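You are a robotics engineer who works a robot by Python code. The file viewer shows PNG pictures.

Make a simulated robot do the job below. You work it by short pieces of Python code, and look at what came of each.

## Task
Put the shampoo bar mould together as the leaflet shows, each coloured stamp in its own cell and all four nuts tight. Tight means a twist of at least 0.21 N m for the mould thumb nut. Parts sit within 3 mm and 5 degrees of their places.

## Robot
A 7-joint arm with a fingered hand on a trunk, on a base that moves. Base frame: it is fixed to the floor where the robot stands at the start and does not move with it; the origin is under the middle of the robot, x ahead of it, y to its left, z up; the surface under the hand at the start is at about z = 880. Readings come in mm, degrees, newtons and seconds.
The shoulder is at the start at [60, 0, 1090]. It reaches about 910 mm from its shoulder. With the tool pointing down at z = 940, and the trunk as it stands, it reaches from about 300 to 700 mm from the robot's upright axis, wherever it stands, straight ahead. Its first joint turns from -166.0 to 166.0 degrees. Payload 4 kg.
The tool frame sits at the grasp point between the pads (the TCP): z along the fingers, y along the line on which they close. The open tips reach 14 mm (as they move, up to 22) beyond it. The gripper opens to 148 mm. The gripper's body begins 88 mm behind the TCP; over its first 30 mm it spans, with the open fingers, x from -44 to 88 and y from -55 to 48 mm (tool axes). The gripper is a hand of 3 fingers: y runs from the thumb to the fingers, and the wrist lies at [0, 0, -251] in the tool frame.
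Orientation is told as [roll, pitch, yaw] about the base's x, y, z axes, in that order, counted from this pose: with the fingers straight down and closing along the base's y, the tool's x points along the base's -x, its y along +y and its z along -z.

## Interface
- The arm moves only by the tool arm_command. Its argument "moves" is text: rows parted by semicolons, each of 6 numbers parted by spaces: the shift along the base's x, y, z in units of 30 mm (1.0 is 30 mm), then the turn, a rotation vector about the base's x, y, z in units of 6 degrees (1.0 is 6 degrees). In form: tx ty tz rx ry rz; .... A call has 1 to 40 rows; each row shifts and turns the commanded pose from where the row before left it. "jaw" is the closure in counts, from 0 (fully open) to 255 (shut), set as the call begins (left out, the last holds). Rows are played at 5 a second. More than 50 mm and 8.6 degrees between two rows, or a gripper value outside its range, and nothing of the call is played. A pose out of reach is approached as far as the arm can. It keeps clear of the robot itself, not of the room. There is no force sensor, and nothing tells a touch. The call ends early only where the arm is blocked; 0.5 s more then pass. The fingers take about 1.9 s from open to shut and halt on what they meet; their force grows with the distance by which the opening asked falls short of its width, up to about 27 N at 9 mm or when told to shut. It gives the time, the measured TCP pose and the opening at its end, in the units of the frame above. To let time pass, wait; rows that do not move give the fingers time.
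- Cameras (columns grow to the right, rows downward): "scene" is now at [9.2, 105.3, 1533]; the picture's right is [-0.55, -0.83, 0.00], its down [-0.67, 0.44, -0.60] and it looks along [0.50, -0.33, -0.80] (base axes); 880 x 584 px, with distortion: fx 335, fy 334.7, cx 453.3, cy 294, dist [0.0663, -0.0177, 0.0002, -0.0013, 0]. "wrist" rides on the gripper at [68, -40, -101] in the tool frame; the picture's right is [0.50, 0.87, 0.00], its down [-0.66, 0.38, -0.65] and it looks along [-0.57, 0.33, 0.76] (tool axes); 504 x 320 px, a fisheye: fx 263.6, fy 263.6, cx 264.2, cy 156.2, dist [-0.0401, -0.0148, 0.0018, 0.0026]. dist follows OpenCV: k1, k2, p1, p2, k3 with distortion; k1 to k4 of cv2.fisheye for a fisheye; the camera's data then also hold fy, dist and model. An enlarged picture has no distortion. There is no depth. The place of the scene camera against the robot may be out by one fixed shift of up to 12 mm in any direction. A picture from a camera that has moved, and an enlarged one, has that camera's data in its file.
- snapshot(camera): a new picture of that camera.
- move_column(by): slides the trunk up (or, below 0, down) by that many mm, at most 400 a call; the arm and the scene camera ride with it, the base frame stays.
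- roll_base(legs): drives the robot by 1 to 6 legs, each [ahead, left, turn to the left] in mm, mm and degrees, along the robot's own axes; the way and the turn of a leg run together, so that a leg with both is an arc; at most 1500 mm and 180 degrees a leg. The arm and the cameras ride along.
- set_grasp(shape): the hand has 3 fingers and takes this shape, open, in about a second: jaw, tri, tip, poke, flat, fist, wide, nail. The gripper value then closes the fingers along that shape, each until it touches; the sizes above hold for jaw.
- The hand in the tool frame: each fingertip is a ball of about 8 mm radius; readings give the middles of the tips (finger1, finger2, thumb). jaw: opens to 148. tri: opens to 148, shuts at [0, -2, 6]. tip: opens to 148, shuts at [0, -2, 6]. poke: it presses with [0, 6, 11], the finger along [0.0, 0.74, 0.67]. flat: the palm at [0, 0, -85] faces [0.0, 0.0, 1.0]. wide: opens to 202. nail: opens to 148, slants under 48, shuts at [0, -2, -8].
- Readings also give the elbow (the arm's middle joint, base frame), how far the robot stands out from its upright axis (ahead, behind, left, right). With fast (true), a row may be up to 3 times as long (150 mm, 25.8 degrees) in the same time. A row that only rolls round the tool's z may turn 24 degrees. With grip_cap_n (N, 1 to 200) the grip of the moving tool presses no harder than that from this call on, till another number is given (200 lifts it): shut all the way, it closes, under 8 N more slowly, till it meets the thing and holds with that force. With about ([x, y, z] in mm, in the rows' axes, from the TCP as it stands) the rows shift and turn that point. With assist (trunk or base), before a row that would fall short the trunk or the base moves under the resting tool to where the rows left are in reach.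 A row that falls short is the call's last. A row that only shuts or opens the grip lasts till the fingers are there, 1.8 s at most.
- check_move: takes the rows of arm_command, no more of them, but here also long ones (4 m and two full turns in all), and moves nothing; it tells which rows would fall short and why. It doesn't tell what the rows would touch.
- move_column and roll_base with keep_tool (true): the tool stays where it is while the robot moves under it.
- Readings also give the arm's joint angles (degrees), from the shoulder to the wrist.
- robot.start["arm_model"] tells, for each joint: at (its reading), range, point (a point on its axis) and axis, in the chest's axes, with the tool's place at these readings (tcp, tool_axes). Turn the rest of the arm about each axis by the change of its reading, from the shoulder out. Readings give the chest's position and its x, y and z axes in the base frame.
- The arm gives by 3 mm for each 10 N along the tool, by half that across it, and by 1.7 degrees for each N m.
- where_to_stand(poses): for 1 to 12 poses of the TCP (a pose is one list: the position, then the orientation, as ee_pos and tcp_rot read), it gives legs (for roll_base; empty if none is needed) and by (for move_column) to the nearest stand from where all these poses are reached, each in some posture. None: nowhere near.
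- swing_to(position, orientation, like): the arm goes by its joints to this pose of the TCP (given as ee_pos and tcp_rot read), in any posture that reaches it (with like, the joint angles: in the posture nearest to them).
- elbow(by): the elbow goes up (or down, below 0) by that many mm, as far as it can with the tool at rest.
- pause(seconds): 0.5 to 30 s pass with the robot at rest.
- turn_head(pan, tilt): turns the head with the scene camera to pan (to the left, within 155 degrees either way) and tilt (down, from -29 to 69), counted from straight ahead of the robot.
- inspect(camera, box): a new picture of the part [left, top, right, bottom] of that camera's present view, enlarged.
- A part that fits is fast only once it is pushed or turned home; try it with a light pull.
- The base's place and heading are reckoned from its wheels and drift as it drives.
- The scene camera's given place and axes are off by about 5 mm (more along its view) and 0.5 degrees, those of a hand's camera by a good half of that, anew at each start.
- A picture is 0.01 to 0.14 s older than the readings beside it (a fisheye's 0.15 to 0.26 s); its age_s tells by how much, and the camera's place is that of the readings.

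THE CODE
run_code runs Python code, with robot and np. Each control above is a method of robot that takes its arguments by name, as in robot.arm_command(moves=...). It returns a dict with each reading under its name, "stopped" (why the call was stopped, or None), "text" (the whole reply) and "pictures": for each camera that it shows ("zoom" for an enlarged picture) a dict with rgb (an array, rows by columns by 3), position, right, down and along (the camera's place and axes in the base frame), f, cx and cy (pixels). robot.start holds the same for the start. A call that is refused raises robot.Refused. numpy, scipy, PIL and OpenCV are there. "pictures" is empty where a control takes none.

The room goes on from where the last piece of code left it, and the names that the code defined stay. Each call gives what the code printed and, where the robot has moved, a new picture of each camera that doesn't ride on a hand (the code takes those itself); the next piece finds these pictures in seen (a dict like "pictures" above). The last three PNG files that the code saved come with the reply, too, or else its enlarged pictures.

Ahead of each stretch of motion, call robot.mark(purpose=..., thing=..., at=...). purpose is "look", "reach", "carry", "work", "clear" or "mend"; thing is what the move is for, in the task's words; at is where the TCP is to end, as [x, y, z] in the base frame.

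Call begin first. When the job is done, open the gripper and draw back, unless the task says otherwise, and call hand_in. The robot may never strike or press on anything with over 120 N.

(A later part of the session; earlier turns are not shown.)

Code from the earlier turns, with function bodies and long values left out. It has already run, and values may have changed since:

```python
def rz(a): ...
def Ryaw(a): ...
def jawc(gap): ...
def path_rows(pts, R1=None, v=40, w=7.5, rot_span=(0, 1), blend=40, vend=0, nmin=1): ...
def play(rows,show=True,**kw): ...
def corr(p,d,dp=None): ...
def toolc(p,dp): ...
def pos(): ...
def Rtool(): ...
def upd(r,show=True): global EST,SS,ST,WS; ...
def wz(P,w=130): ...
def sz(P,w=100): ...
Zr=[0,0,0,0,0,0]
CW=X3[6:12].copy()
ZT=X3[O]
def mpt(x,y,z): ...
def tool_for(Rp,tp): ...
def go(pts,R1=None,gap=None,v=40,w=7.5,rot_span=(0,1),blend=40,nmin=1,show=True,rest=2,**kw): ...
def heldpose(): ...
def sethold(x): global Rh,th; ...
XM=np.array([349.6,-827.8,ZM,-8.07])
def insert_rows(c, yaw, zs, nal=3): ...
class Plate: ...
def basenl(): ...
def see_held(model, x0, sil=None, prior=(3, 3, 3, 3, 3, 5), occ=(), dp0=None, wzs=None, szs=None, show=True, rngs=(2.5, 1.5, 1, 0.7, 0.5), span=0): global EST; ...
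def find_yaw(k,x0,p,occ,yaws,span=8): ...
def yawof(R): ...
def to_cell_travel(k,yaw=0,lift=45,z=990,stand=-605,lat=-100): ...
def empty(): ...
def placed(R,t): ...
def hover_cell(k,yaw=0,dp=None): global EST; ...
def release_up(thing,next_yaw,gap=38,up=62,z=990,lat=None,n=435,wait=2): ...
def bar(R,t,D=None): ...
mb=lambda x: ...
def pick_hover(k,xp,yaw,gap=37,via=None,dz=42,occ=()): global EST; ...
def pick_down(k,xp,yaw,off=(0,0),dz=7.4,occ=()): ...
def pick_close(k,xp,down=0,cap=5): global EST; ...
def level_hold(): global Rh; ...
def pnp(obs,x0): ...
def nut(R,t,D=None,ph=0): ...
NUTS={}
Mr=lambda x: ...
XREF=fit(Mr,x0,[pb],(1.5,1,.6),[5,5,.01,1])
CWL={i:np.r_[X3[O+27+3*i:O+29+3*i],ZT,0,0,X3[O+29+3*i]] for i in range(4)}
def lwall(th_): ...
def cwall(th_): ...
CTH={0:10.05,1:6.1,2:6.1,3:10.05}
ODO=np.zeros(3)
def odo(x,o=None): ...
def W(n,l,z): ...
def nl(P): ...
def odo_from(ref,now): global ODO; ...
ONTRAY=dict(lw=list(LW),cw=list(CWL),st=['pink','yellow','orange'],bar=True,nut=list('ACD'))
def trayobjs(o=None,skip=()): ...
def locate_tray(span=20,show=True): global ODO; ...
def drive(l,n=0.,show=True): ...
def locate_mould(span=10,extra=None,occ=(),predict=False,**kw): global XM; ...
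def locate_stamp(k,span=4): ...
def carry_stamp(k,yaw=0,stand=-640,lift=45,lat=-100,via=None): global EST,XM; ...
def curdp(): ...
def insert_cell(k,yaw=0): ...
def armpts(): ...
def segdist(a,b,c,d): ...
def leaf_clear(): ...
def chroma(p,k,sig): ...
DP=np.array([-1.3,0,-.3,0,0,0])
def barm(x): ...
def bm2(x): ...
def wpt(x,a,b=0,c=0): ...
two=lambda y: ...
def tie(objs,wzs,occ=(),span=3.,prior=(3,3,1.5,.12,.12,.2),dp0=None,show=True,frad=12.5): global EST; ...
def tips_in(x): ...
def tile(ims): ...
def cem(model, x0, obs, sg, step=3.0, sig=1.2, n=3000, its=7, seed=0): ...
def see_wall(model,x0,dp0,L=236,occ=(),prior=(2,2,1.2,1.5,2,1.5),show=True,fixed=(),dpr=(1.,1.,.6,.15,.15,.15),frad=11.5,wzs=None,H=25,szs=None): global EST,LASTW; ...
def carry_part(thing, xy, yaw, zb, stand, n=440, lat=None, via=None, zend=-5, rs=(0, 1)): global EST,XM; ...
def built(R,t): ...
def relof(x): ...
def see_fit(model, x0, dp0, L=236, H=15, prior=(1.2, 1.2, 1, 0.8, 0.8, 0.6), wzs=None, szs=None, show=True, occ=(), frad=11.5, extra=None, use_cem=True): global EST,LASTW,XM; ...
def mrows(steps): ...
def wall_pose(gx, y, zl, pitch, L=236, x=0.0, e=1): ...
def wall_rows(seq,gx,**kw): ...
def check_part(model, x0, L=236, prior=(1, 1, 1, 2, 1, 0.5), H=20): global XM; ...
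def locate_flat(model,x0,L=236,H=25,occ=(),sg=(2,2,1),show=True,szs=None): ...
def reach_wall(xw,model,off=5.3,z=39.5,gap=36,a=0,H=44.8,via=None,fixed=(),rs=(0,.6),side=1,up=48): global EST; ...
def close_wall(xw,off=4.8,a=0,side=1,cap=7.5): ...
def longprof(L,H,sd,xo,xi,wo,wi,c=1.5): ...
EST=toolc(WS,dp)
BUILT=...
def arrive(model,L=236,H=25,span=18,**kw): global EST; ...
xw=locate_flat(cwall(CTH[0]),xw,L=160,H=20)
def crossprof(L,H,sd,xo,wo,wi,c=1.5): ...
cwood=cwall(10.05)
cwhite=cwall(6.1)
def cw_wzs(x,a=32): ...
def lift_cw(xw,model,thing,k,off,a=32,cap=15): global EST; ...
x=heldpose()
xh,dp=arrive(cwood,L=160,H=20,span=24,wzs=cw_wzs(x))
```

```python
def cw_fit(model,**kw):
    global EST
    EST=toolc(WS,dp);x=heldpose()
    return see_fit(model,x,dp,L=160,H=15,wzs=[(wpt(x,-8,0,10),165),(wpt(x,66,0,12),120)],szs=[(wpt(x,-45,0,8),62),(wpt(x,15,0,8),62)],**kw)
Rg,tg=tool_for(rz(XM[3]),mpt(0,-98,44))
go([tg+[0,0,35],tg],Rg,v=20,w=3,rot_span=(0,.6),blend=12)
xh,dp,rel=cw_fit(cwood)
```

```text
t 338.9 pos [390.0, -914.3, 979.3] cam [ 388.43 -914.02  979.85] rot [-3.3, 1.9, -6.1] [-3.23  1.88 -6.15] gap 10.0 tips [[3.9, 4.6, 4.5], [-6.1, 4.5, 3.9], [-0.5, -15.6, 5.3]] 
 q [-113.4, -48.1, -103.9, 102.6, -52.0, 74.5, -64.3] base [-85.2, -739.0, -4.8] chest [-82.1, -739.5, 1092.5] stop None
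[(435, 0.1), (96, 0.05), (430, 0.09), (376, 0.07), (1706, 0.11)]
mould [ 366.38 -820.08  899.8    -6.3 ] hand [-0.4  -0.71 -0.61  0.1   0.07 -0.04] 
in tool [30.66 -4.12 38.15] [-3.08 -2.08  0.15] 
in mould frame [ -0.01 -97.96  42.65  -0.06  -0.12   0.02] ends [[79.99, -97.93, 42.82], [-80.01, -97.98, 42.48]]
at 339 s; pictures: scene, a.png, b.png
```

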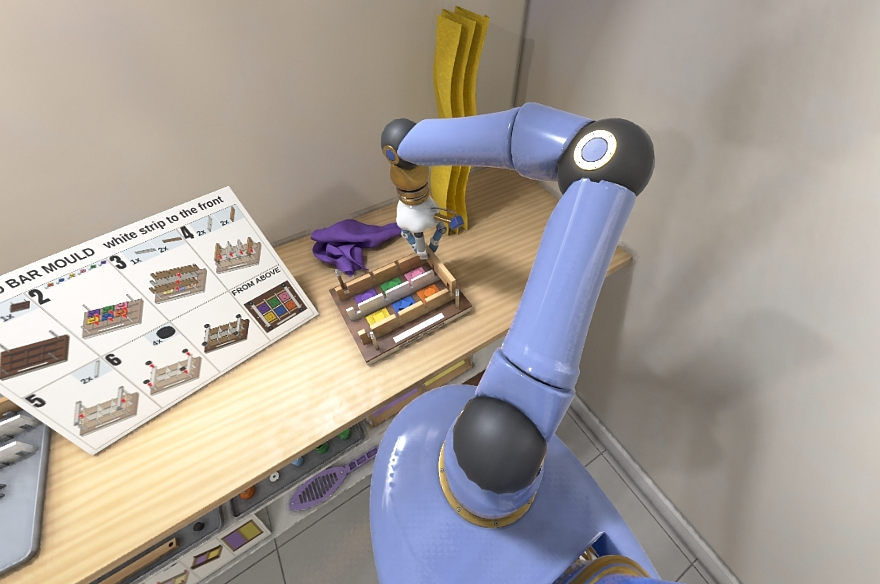

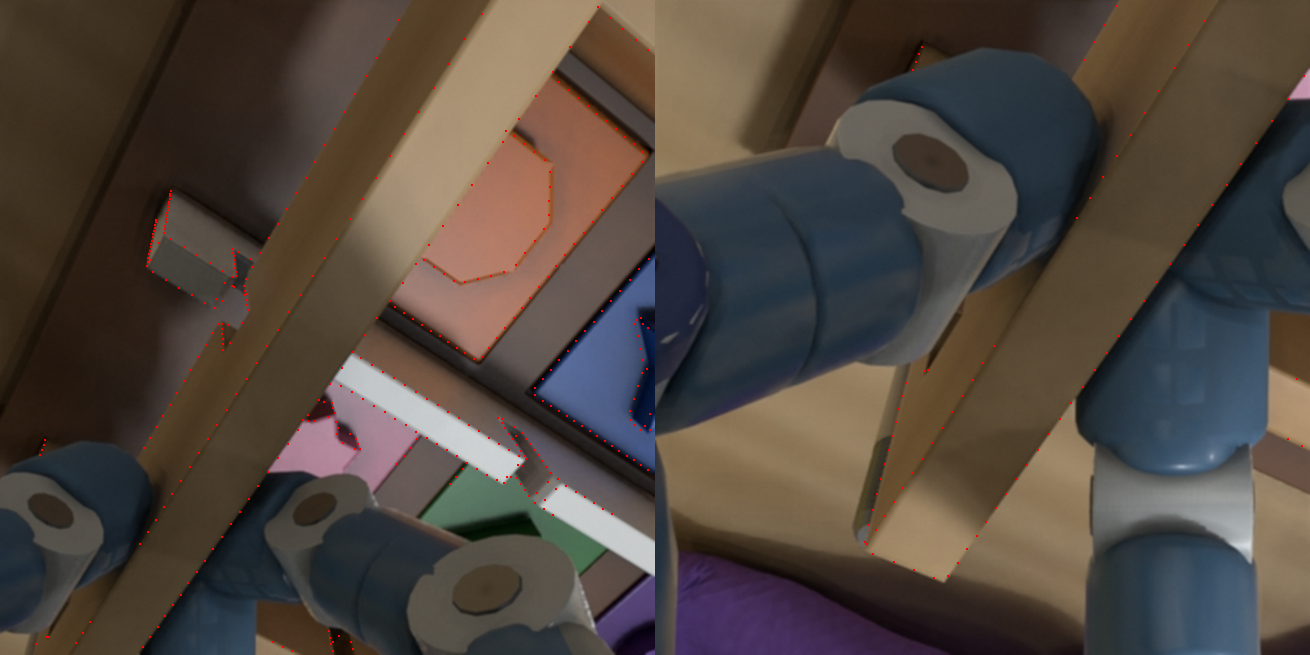

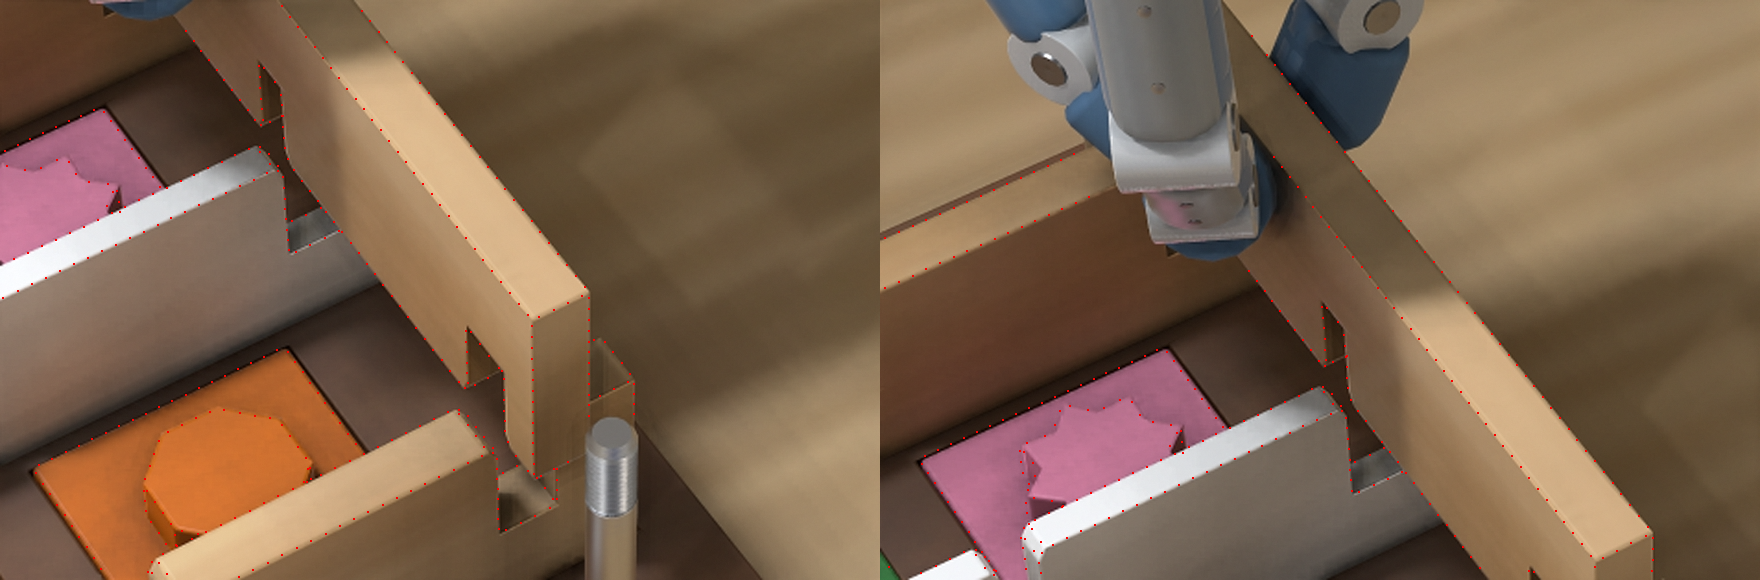

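```python
play(insert_rows((0,-97.9),0,[40.5,36,31,26.5,23,20,17,14.5,13],nal=2)+[Zr,Zr])
xh,dp,rel=cw_fit(cwood,prior=(1.2,1.2,2,1.2,1.5,.8))
```

```text
t 341.2 pos [390.4, -915.0, 950.3] cam [ 389.56 -915.26  950.88] rot [-3.3, 1.9, -6.1] [-3.34  1.8  -6.17] gap 10.0 tips [[3.9, 4.6, 4.5], [-6.1, 4.5, 3.9], [-0.5, -15.6, 5.3]] 
 q [-114.6, -50.2, -106.5, 104.3, -54.7, 71.5, -62.4] base [-85.2, -739.1, -4.8] chest [-82.1, -739.6, 1092.5] stop None
[(340, 0.1), (107, 0.04), (438, 0.1), (431, 0.09), (1658, 0.13)]
mould [ 366.17 -820.    900.07   -6.28] hand [-0.86  1.01 -0.75  0.27 -0.12 -0.14] 
in tool [30.8  -4.41 38.  ] [-2.88 -1.87  0.03] 
in mould frame [  0.8  -97.63  13.28  -0.18  -0.16  -0.  ] ends [[80.8, -97.64, 13.5], [-79.2, -97.63, 13.05]]
at 341 s; pictures: scene, a.png, b.png
```

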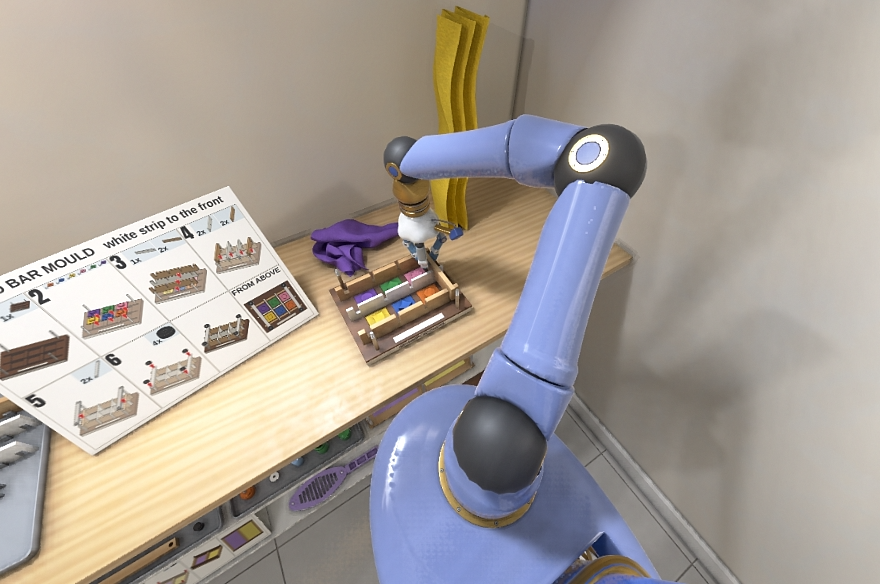

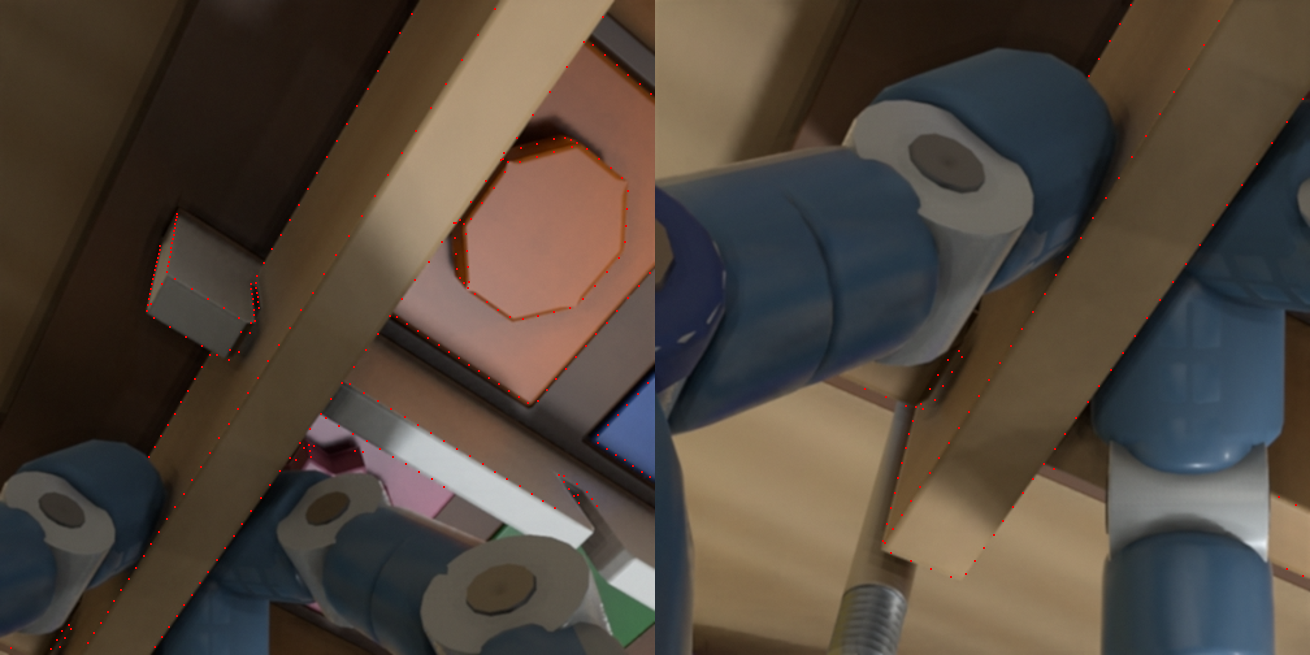

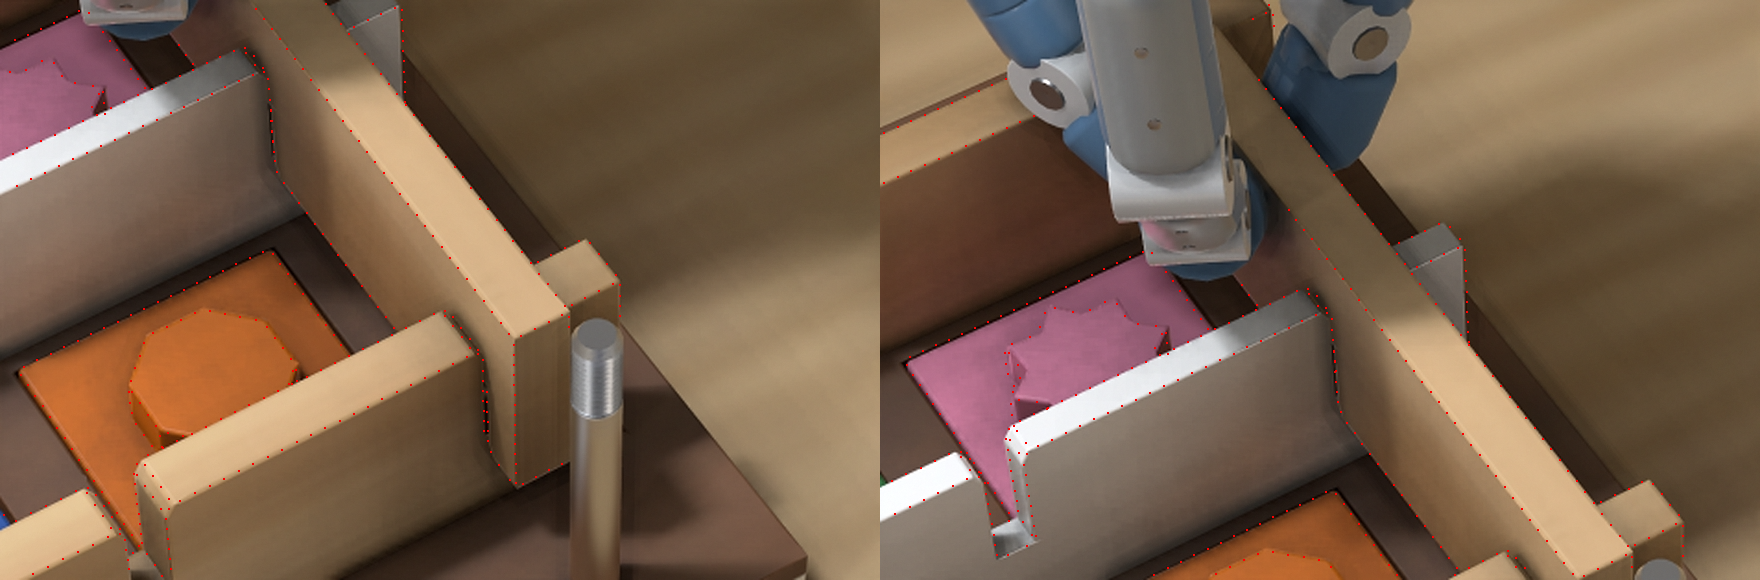

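```python
play(insert_rows((.2,-97.8),0,[11,7.5,4,2,1.3],nal=2)+[Zr,Zr])
xh,dp,rel=cw_fit(cwood,prior=(1.2,1.2,1.5,1.2,1.5,.8))
```

```text
t 342.7 pos [390.0, -915.0, 938.9] cam [ 389.15 -915.05  939.07] rot [-2.9, 2.3, -6.1] [-3.02  2.33 -6.15] gap 10.0 tips [[3.9, 4.6, 4.5], [-6.1, 4.5, 3.9], [-0.1, -15.6, 4.6]] 
 q [-115.1, -51.5, -107.7, 104.6, -55.7, 70.7, -62.2] base [-85.2, -739.0, -4.8] chest [-82.1, -739.5, 1092.5] stop None
[(303, 0.07), (103, 0.09), (430, 0.09), (452, 0.08), (1635, 0.16)]
mould [ 365.72 -819.86  900.59   -6.39] hand [-1.43 -0.11 -0.    0.26 -0.16 -0.07] 
in tool [30.3  -4.01 38.9 ] [-2.78 -2.66  0.26] 
in mould frame [  0.71 -98.21   1.01   0.04  -0.46  -0.03] ends [[80.71, -98.26, 1.66], [-79.28, -98.17, 0.36]]
at 343 s; pictures: scene, a.png, b.png
```

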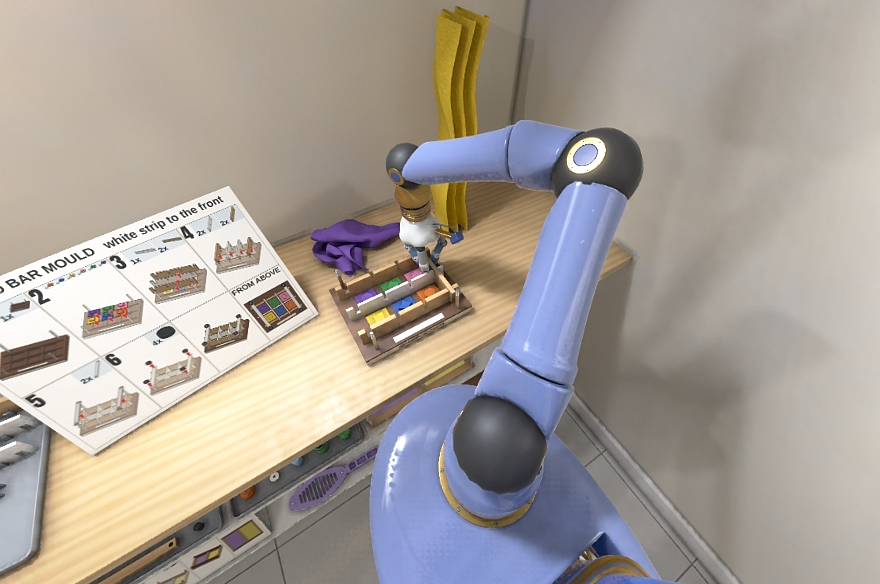

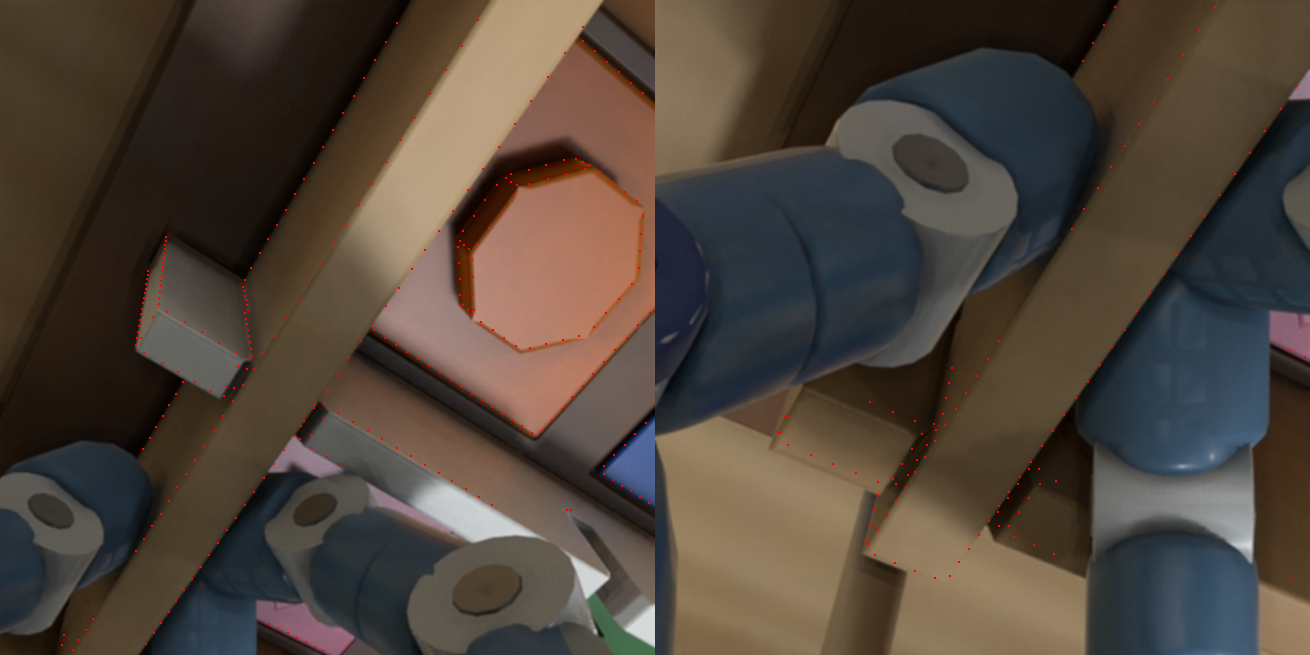

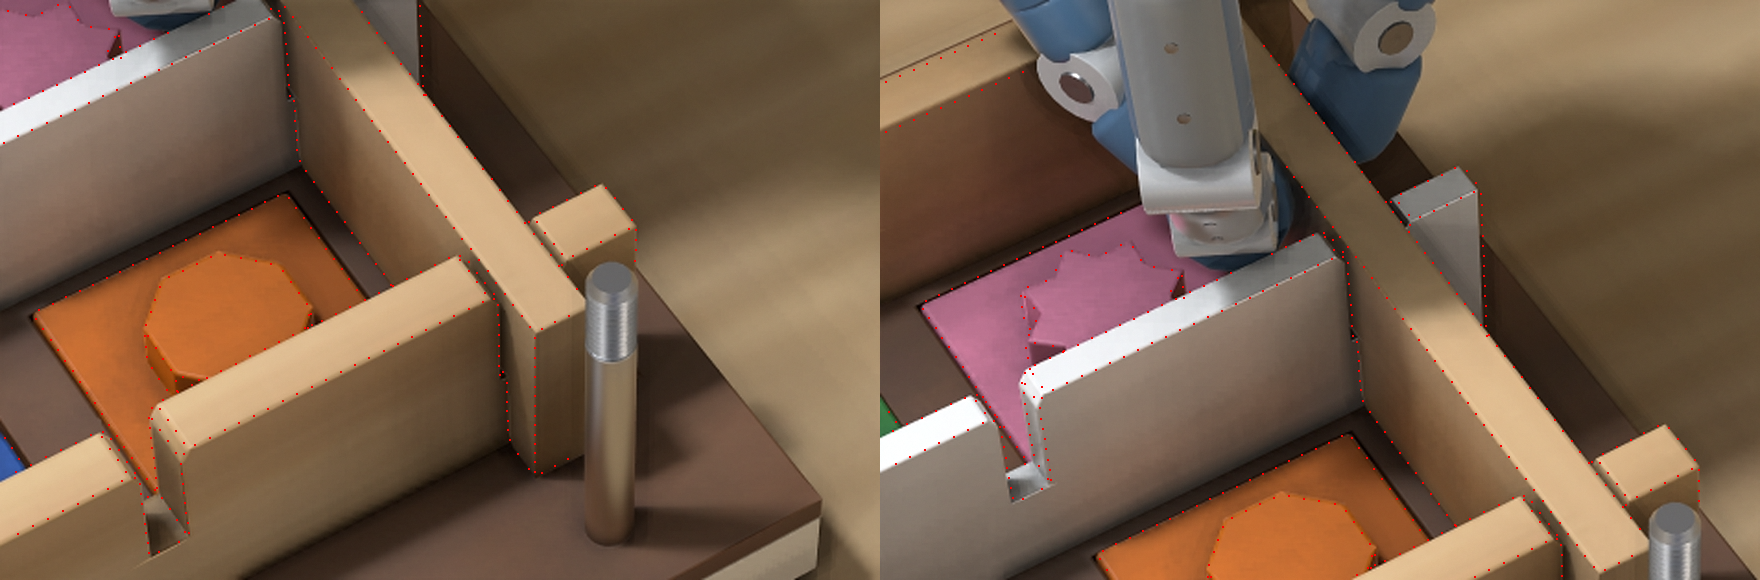

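```python
ZM=899.5
def release_rise(thing,next_yaw,gap=22,z=1000,lat=-100,n=435,rise=(1.5,3,5,8,11),up=14):
    global EST
    p0=pos();q=W(n,basenl()[1]+lat,z);robot.mark(purpose='clear',thing=thing,at=list(map(float,q)))
    R=Rtool();EST=(R,p0+[0,0,sum(rise)])
    rows=[[0,0,d,0,0,0] for d in rise]+list(path_rows([EST[1]+[0,0,up],q],Ryaw(next_yaw),v=25,w=8.3,blend=14))
    play(rows,jaw=jawc(gap))
release_rise('wooden cross wall',CWL[1][5]+ODO[2],gap=22,lat=-110,up=25)
XM[2]=ZM;locate_mould(span=1.5,occ=[Plate()],pockets=[],grooves=[],extra=built)
r_=check_part(cwood,[0,-98,.3,0,0,0],L=160,prior=(1,1,1,1.5,1,.5))
```

```text
t 347.1 pos [333.8, -898.1, 999.4] cam [ 334.85 -897.01  999.68] rot [-0.2, 0.1, 81.9] [-0.22  0.06 81.78] gap 22.6 tips [[16.9, 10.3, 5.8], [-17.3, 9.3, 6.2], [-0.4, -18.9, 5.7]] 
 q [-99.3, -59.6, -82.4, 114.8, -59.6, 83.6, -142.1] base [-85.2, -739.0, -4.8] chest [-82.0, -739.5, 1092.5] stop None
mould [ 366.33 -820.1   899.81   -6.29] drift [-5.86 -8.57  1.87] robot at [   6.24 -734.86]
[(224, 0.14), (358, 0.1), (1554, 0.14)]
rel [  0.79 -97.43   0.9   -0.14  -0.28   0.06] sd [0.53 0.27 0.74 0.12 0.21 0.09] mould [ 366.17 -820.08  900.04   -6.29]
at 347 s; pictures: scene, c.png, b.png
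```

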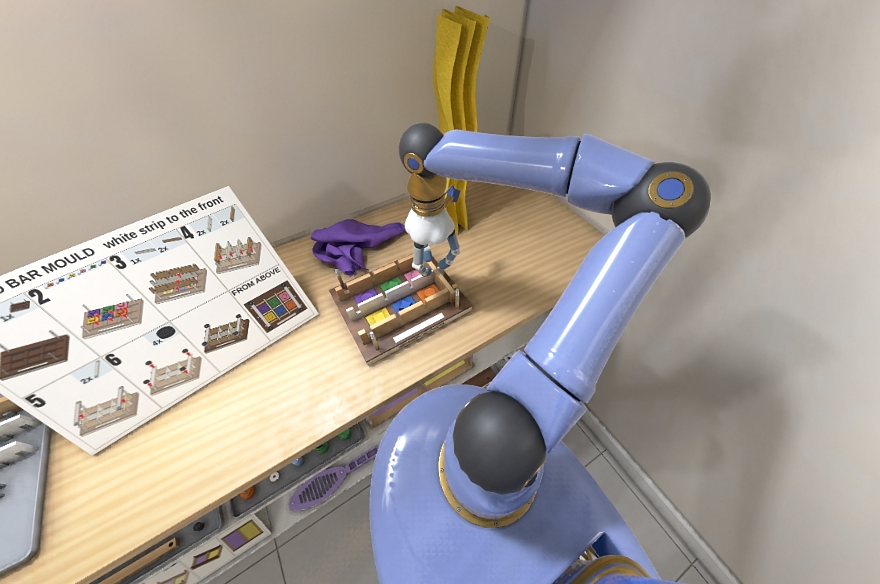

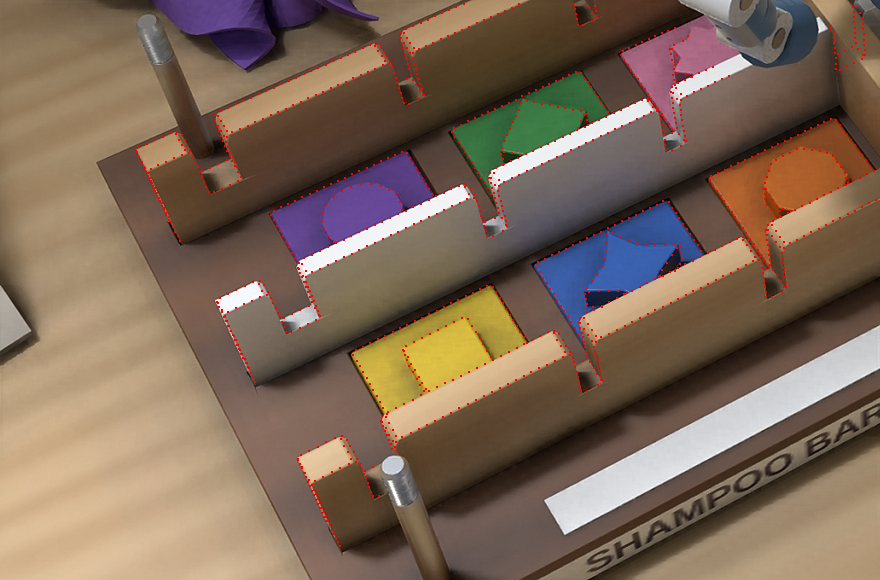

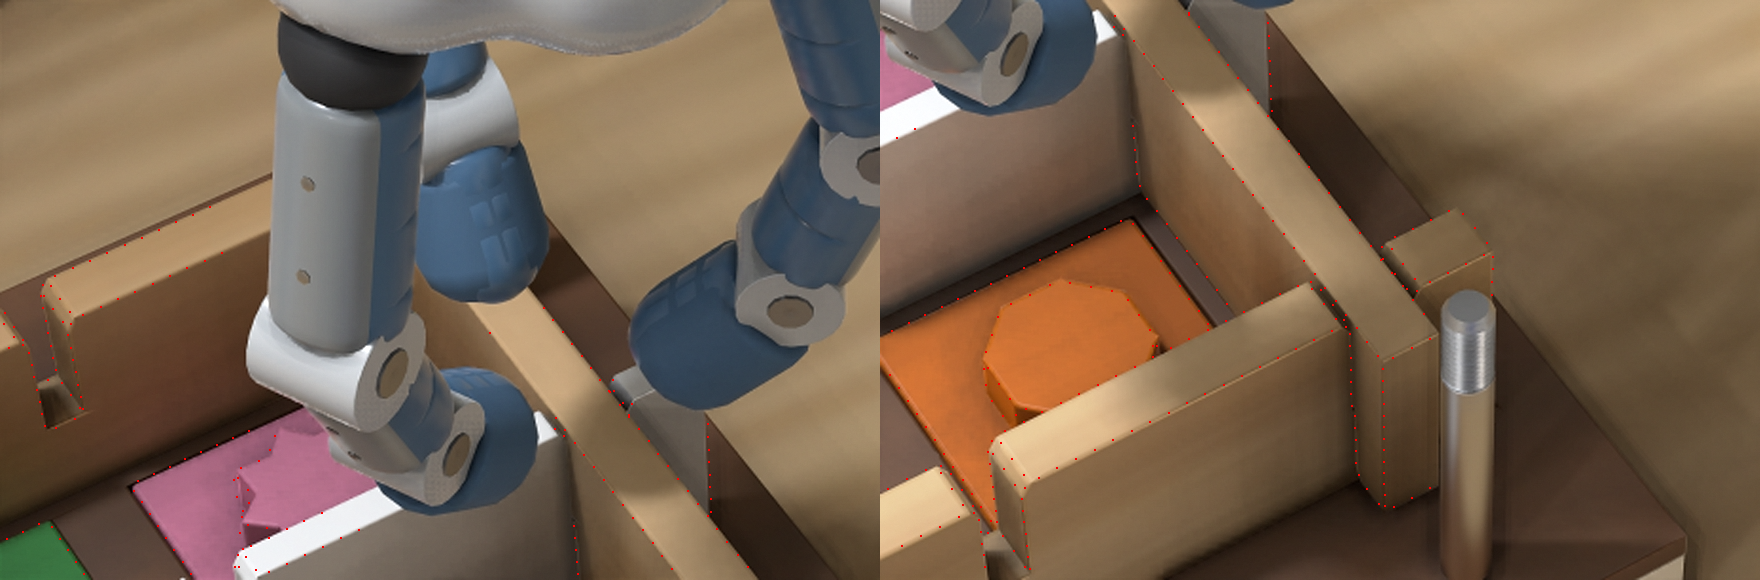

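```python
BUILT.append((cwood,np.array([.4,-97.7,.7,0,0,0])))
def fetch_cw(k,model,thing,off,gap,stand=115):
    robot.mark(purpose='reach',thing=thing,at=list(map(float,wpt(odo(CWL[k]),32,0,39))))
    drive(stand);locate_tray(span=24)
    return locate_flat(model,odo(CWL[k]),L=160,H=20,occ=trayobjs(skip=[('cw',k)]))
xw=fetch_cw(1,cwhite,'white cross wall',3.8,28)
```

```text
t 352.9 pos [419.5, -59.2, 999.1] cam [419.98 -57.8  999.97] rot [-0.3, 0.0, 79.8] [-0.18  0.   79.7 ] gap 22.6 tips [[16.9, 10.3, 5.8], [-17.3, 9.3, 6.2], [-0.4, -18.9, 5.7]] 
 q [-99.3, -59.6, -82.4, 114.8, -59.5, 83.6, -142.1] base [9.6, 112.6, -6.8] chest [9.9, 113.8, 1092.7] stop None
drift [-12.48  -5.94   2.01] robot at [  9.12 121.47] heading -0.5077010434946798
[(182, 0.08), (69, 0.04)]
fit [496.26 -87.02  81.78] sd [0.03 0.05 0.04]
shift [-0.28  0.01 -0.01]
at 353 s; pictures: scene, c.png, b.png
```

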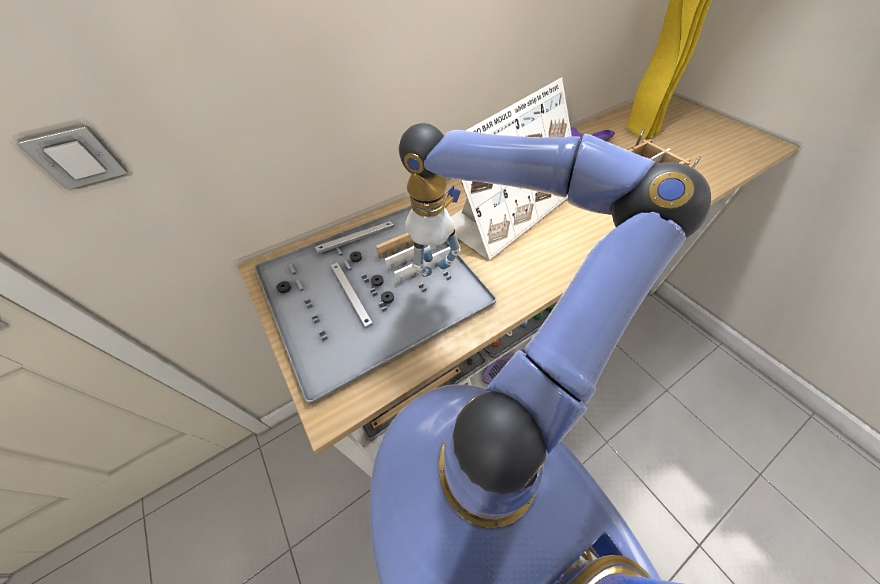

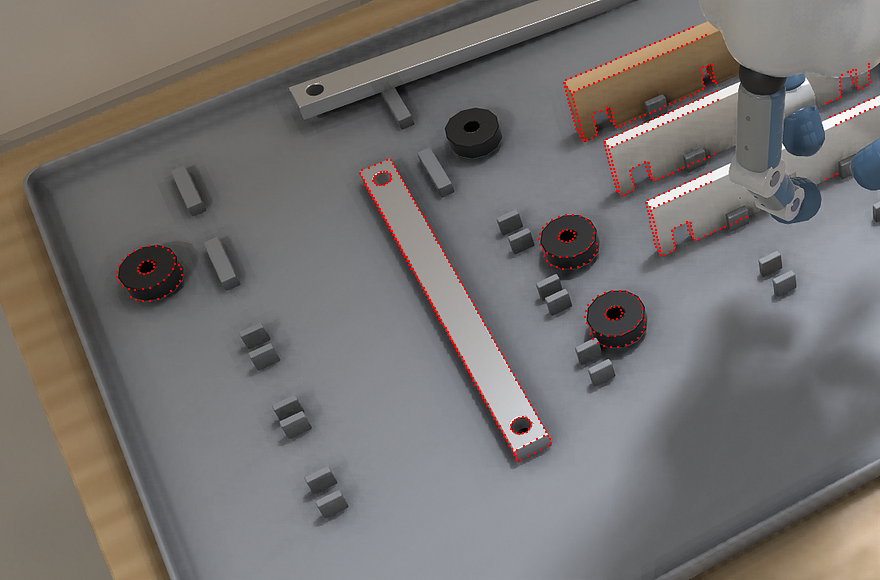

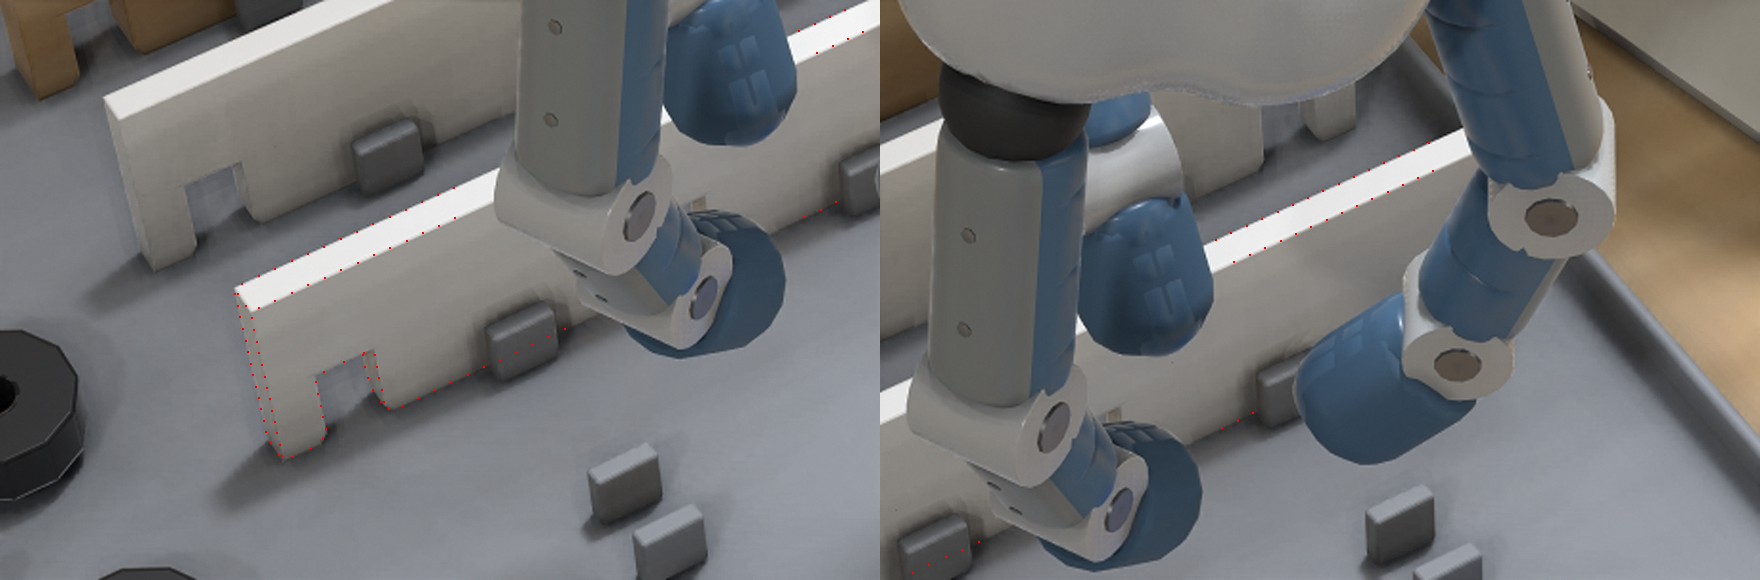

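```python
def cw_fixed(k): return [o for j in ONTRAY['cw'] if j!=k for o in cwall(CTH[j])(odo(CWL[j]))]
dp=reach_wall(xw,cwhite,off=4.6,z=39.3,gap=29,a=31,H=30,up=42,fixed=cw_fixed(1))
```

```text
t 354.9 pos [498.5, -58.0, 921.3] cam [497.88 -57.28 921.46] rot [-0.1, 0.1, 81.8] [-0.03  0.02 81.75] gap 28.2 tips [[19.3, 10.6, 5.8], [-19.0, 11.7, 6.0], [0.5, -22.6, 5.9]] 
 q [-114.7, -66.4, -96.6, 103.9, -68.4, 78.5, -143.5] base [9.5, 112.4, -6.8] chest [10.0, 113.6, 1092.7] stop None
[(184, 0.03), (143, 0.06)]
hand [-2.1   0.78 -0.05 -0.01  0.04 -0.12] sd [0.07 0.17 0.25]
tool in wall [30.14  4.85 39.04] [[10.9, 15.5, 33.3], [49.2, 16.5, 33.0], [29.6, -17.8, 33.1]] -0.1454105105267729
at 355 s; pictures: scene, a.png
```

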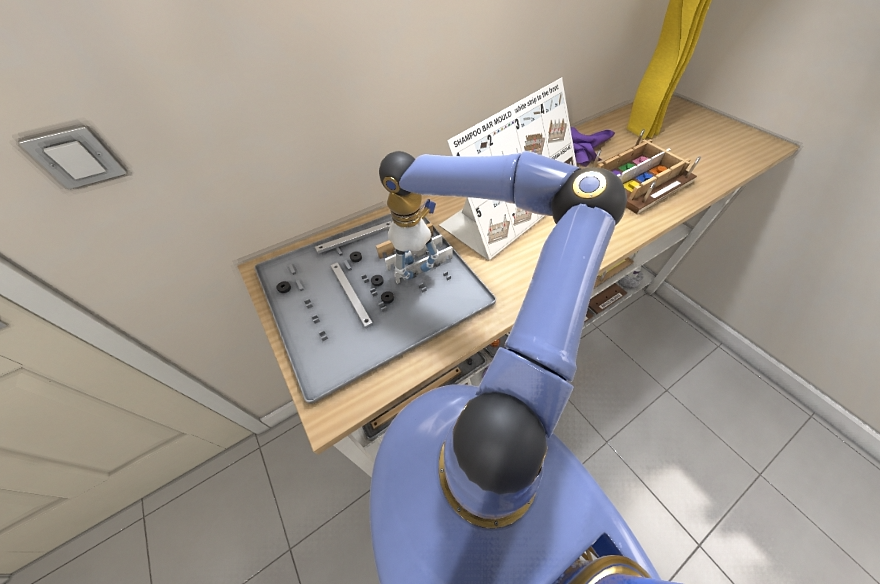

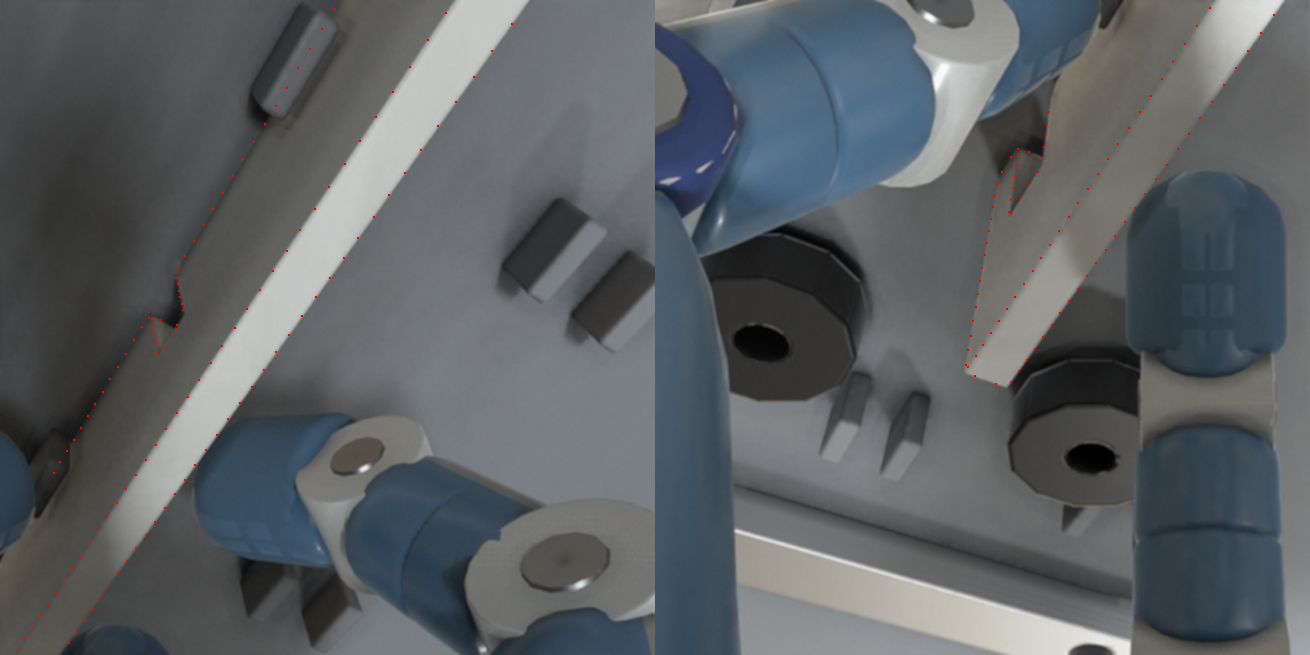

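```python
Pc=odo(np.r_[NUTS['C'][:2],ZT+7]);Pd=odo(np.r_[NUTS['D'][:2],ZT+7])
NUTPICS=[(ODO.copy(),[corr(wz(Pc,90),CW,dp),corr(wz(Pd,90),CW,dp)],[sz(Pc,30),sz(Pd,30)])]
xh,dp=lift_cw(xw,cwhite,'white cross wall',1,3.8,a=30.5)
```

```text
t 356.4 pos [498.3, -57.0, 922.2] cam [496.72 -56.68 921.62] rot [-0.1, 0.1, 81.8] [-0.04  0.12 81.78] gap 7.0 tips [[6.6, 4.8, 4.5], [-7.0, 4.9, 6.4], [0.4, -12.9, 5.8]] 
 q [-114.9, -66.4, -96.7, 103.8, -68.4, 78.5, -143.5] base [9.5, 112.4, -6.8] chest [10.0, 113.6, 1092.6] stop None
[[24.0, 10.9, 34.7], [37.6, 11.0, 32.8], [30.1, -6.8, 33.4]]
t 358.8 pos [497.9, -57.0, 972.3] cam [498.97 -57.19 972.06] rot [-0.1, 0.1, 81.8] [-0.07  0.08 81.94] gap 6.3 tips [[6.4, 3.7, 3.0], [-5.1, 3.6, 5.0], [0.5, -11.9, 5.9]] 
 q [-114.2, -62.7, -92.3, 100.9, -63.6, 83.0, -145.8] base [9.5, 112.4, -6.8] chest [10.0, 113.6, 1092.7] stop None
[(196, 0.03), (119, 0.04), (182, 0.05), (194, 0.07)]
part [495.43 -86.72 933.13   2.55   2.44  81.5 ] 
hand [-2.18  0.18 -0.24  0.03  0.19 -0.1 ] in tool [29.56 -2.95 38.72] [-2.66 -2.24  0.34] 
tips in part [[24.5, 8.4, 34.4], [35.9, 8.3, 32.0], [30.4, -7.3, 32.0]]
at 359 s; pictures: scene, a.png, b.png
```

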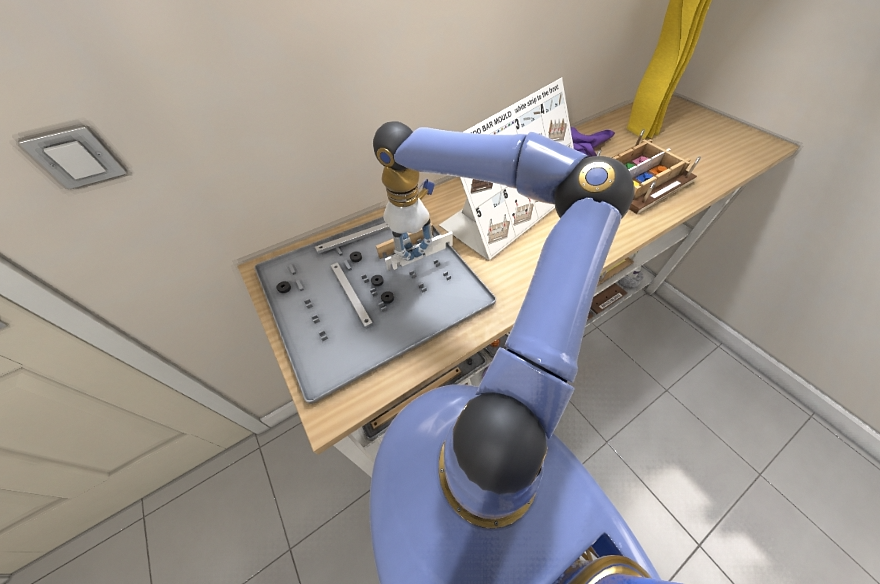

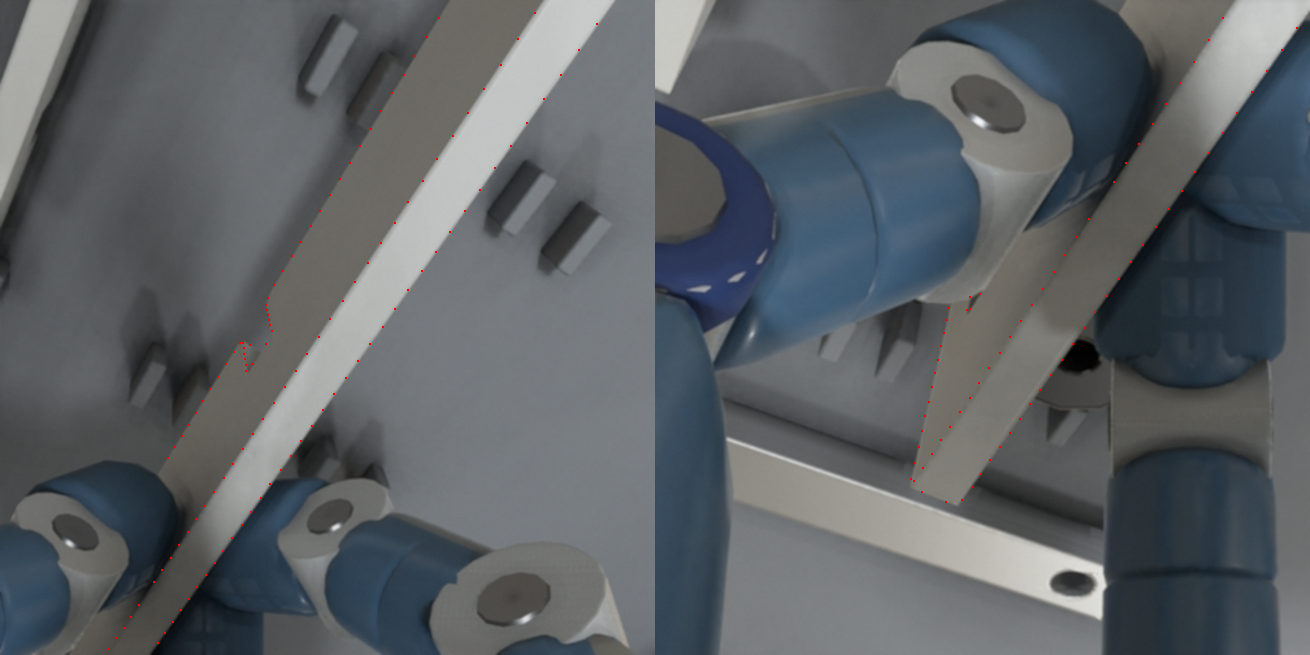

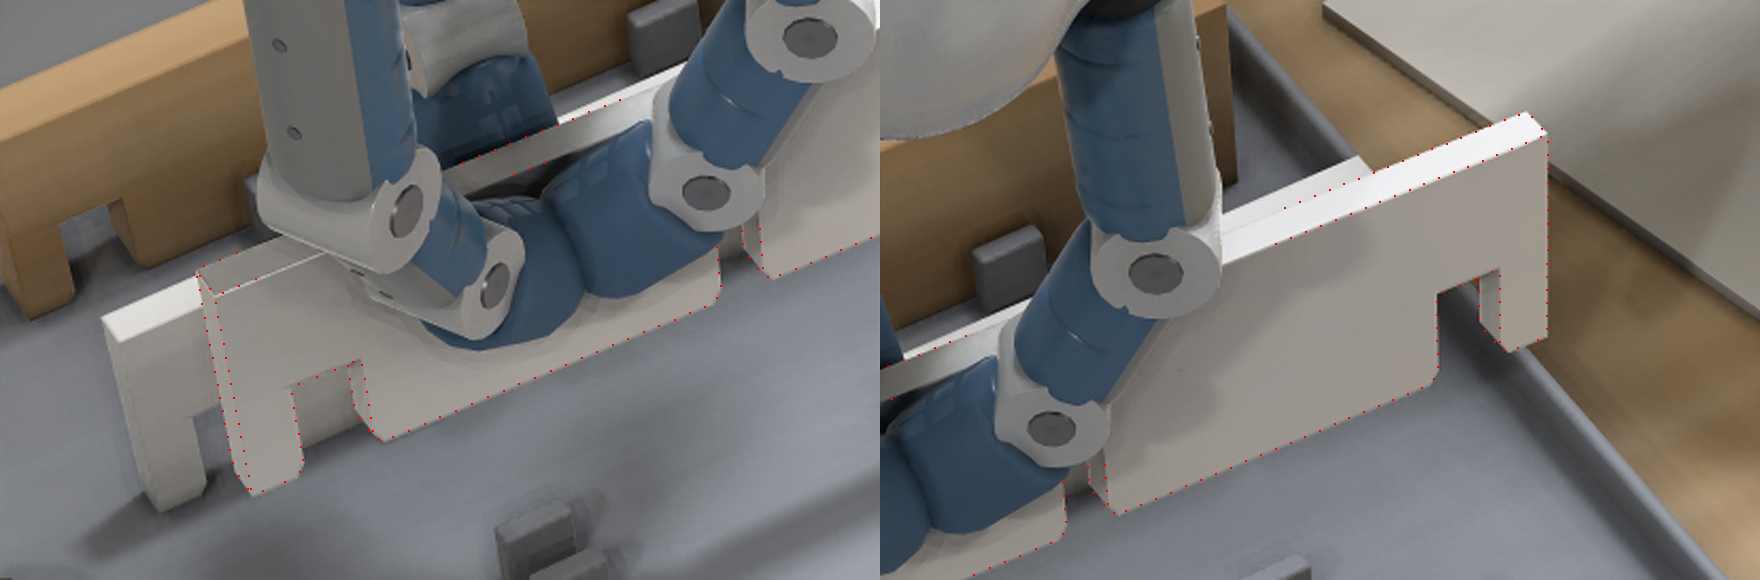

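```python
XREF[2]=ZM
carry_part('white cross wall',(0,-32),0,980,-680,n=400,zend=0)
x=heldpose();xh,dp=arrive(cwhite,L=160,H=20,span=24,wzs=cw_wzs(x))
```

```text
6.4 [[5.1, 3.7, 4.0], [-5.1, 3.6, 5.0], [0.5, -11.9, 5.9]] [-101.7, -39.8, -92.8, 113.2, -44.3, 73.8, -65.5]
t 367.5 pos [318.2, -843.3, 1017.1] cam [ 317.05 -842.14 1017.66] rot [-2.7, 2.2, -5.3] [-2.64  2.27 -5.35] gap 6.4 tips [[5.1, 3.7, 4.0], [-5.1, 3.6, 5.0], [0.5, -11.9, 5.9]] 
 q [-101.8, -39.9, -92.8, 113.2, -44.3, 73.8, -65.4] base [-91.2, -690.6, -6.3] chest [-93.5, -690.6, 1091.0] stop None
mould [ 356.68 -822.11  899.62   -6.19] drift [-17.02 -11.28   1.97] robot at [  -1.16 -683.62]
[(195, 0.07), (126, 0.04), (86, 0.05), (238, 0.05)]
part [ 287.15 -843.38  977.82   -0.6    -4.88   -5.73] 
hand [-1.02  0.99  0.31  0.01  0.06 -0.17] in tool [26.87 -3.11 41.47] [-2.51 -7.24  0.37] 
tips in part [[26.3, 8.5, 34.1], [36.2, 8.4, 31.8], [30.7, -7.1, 32.3]]
at 368 s; pictures: scene, c.png, a.png, b.png
```

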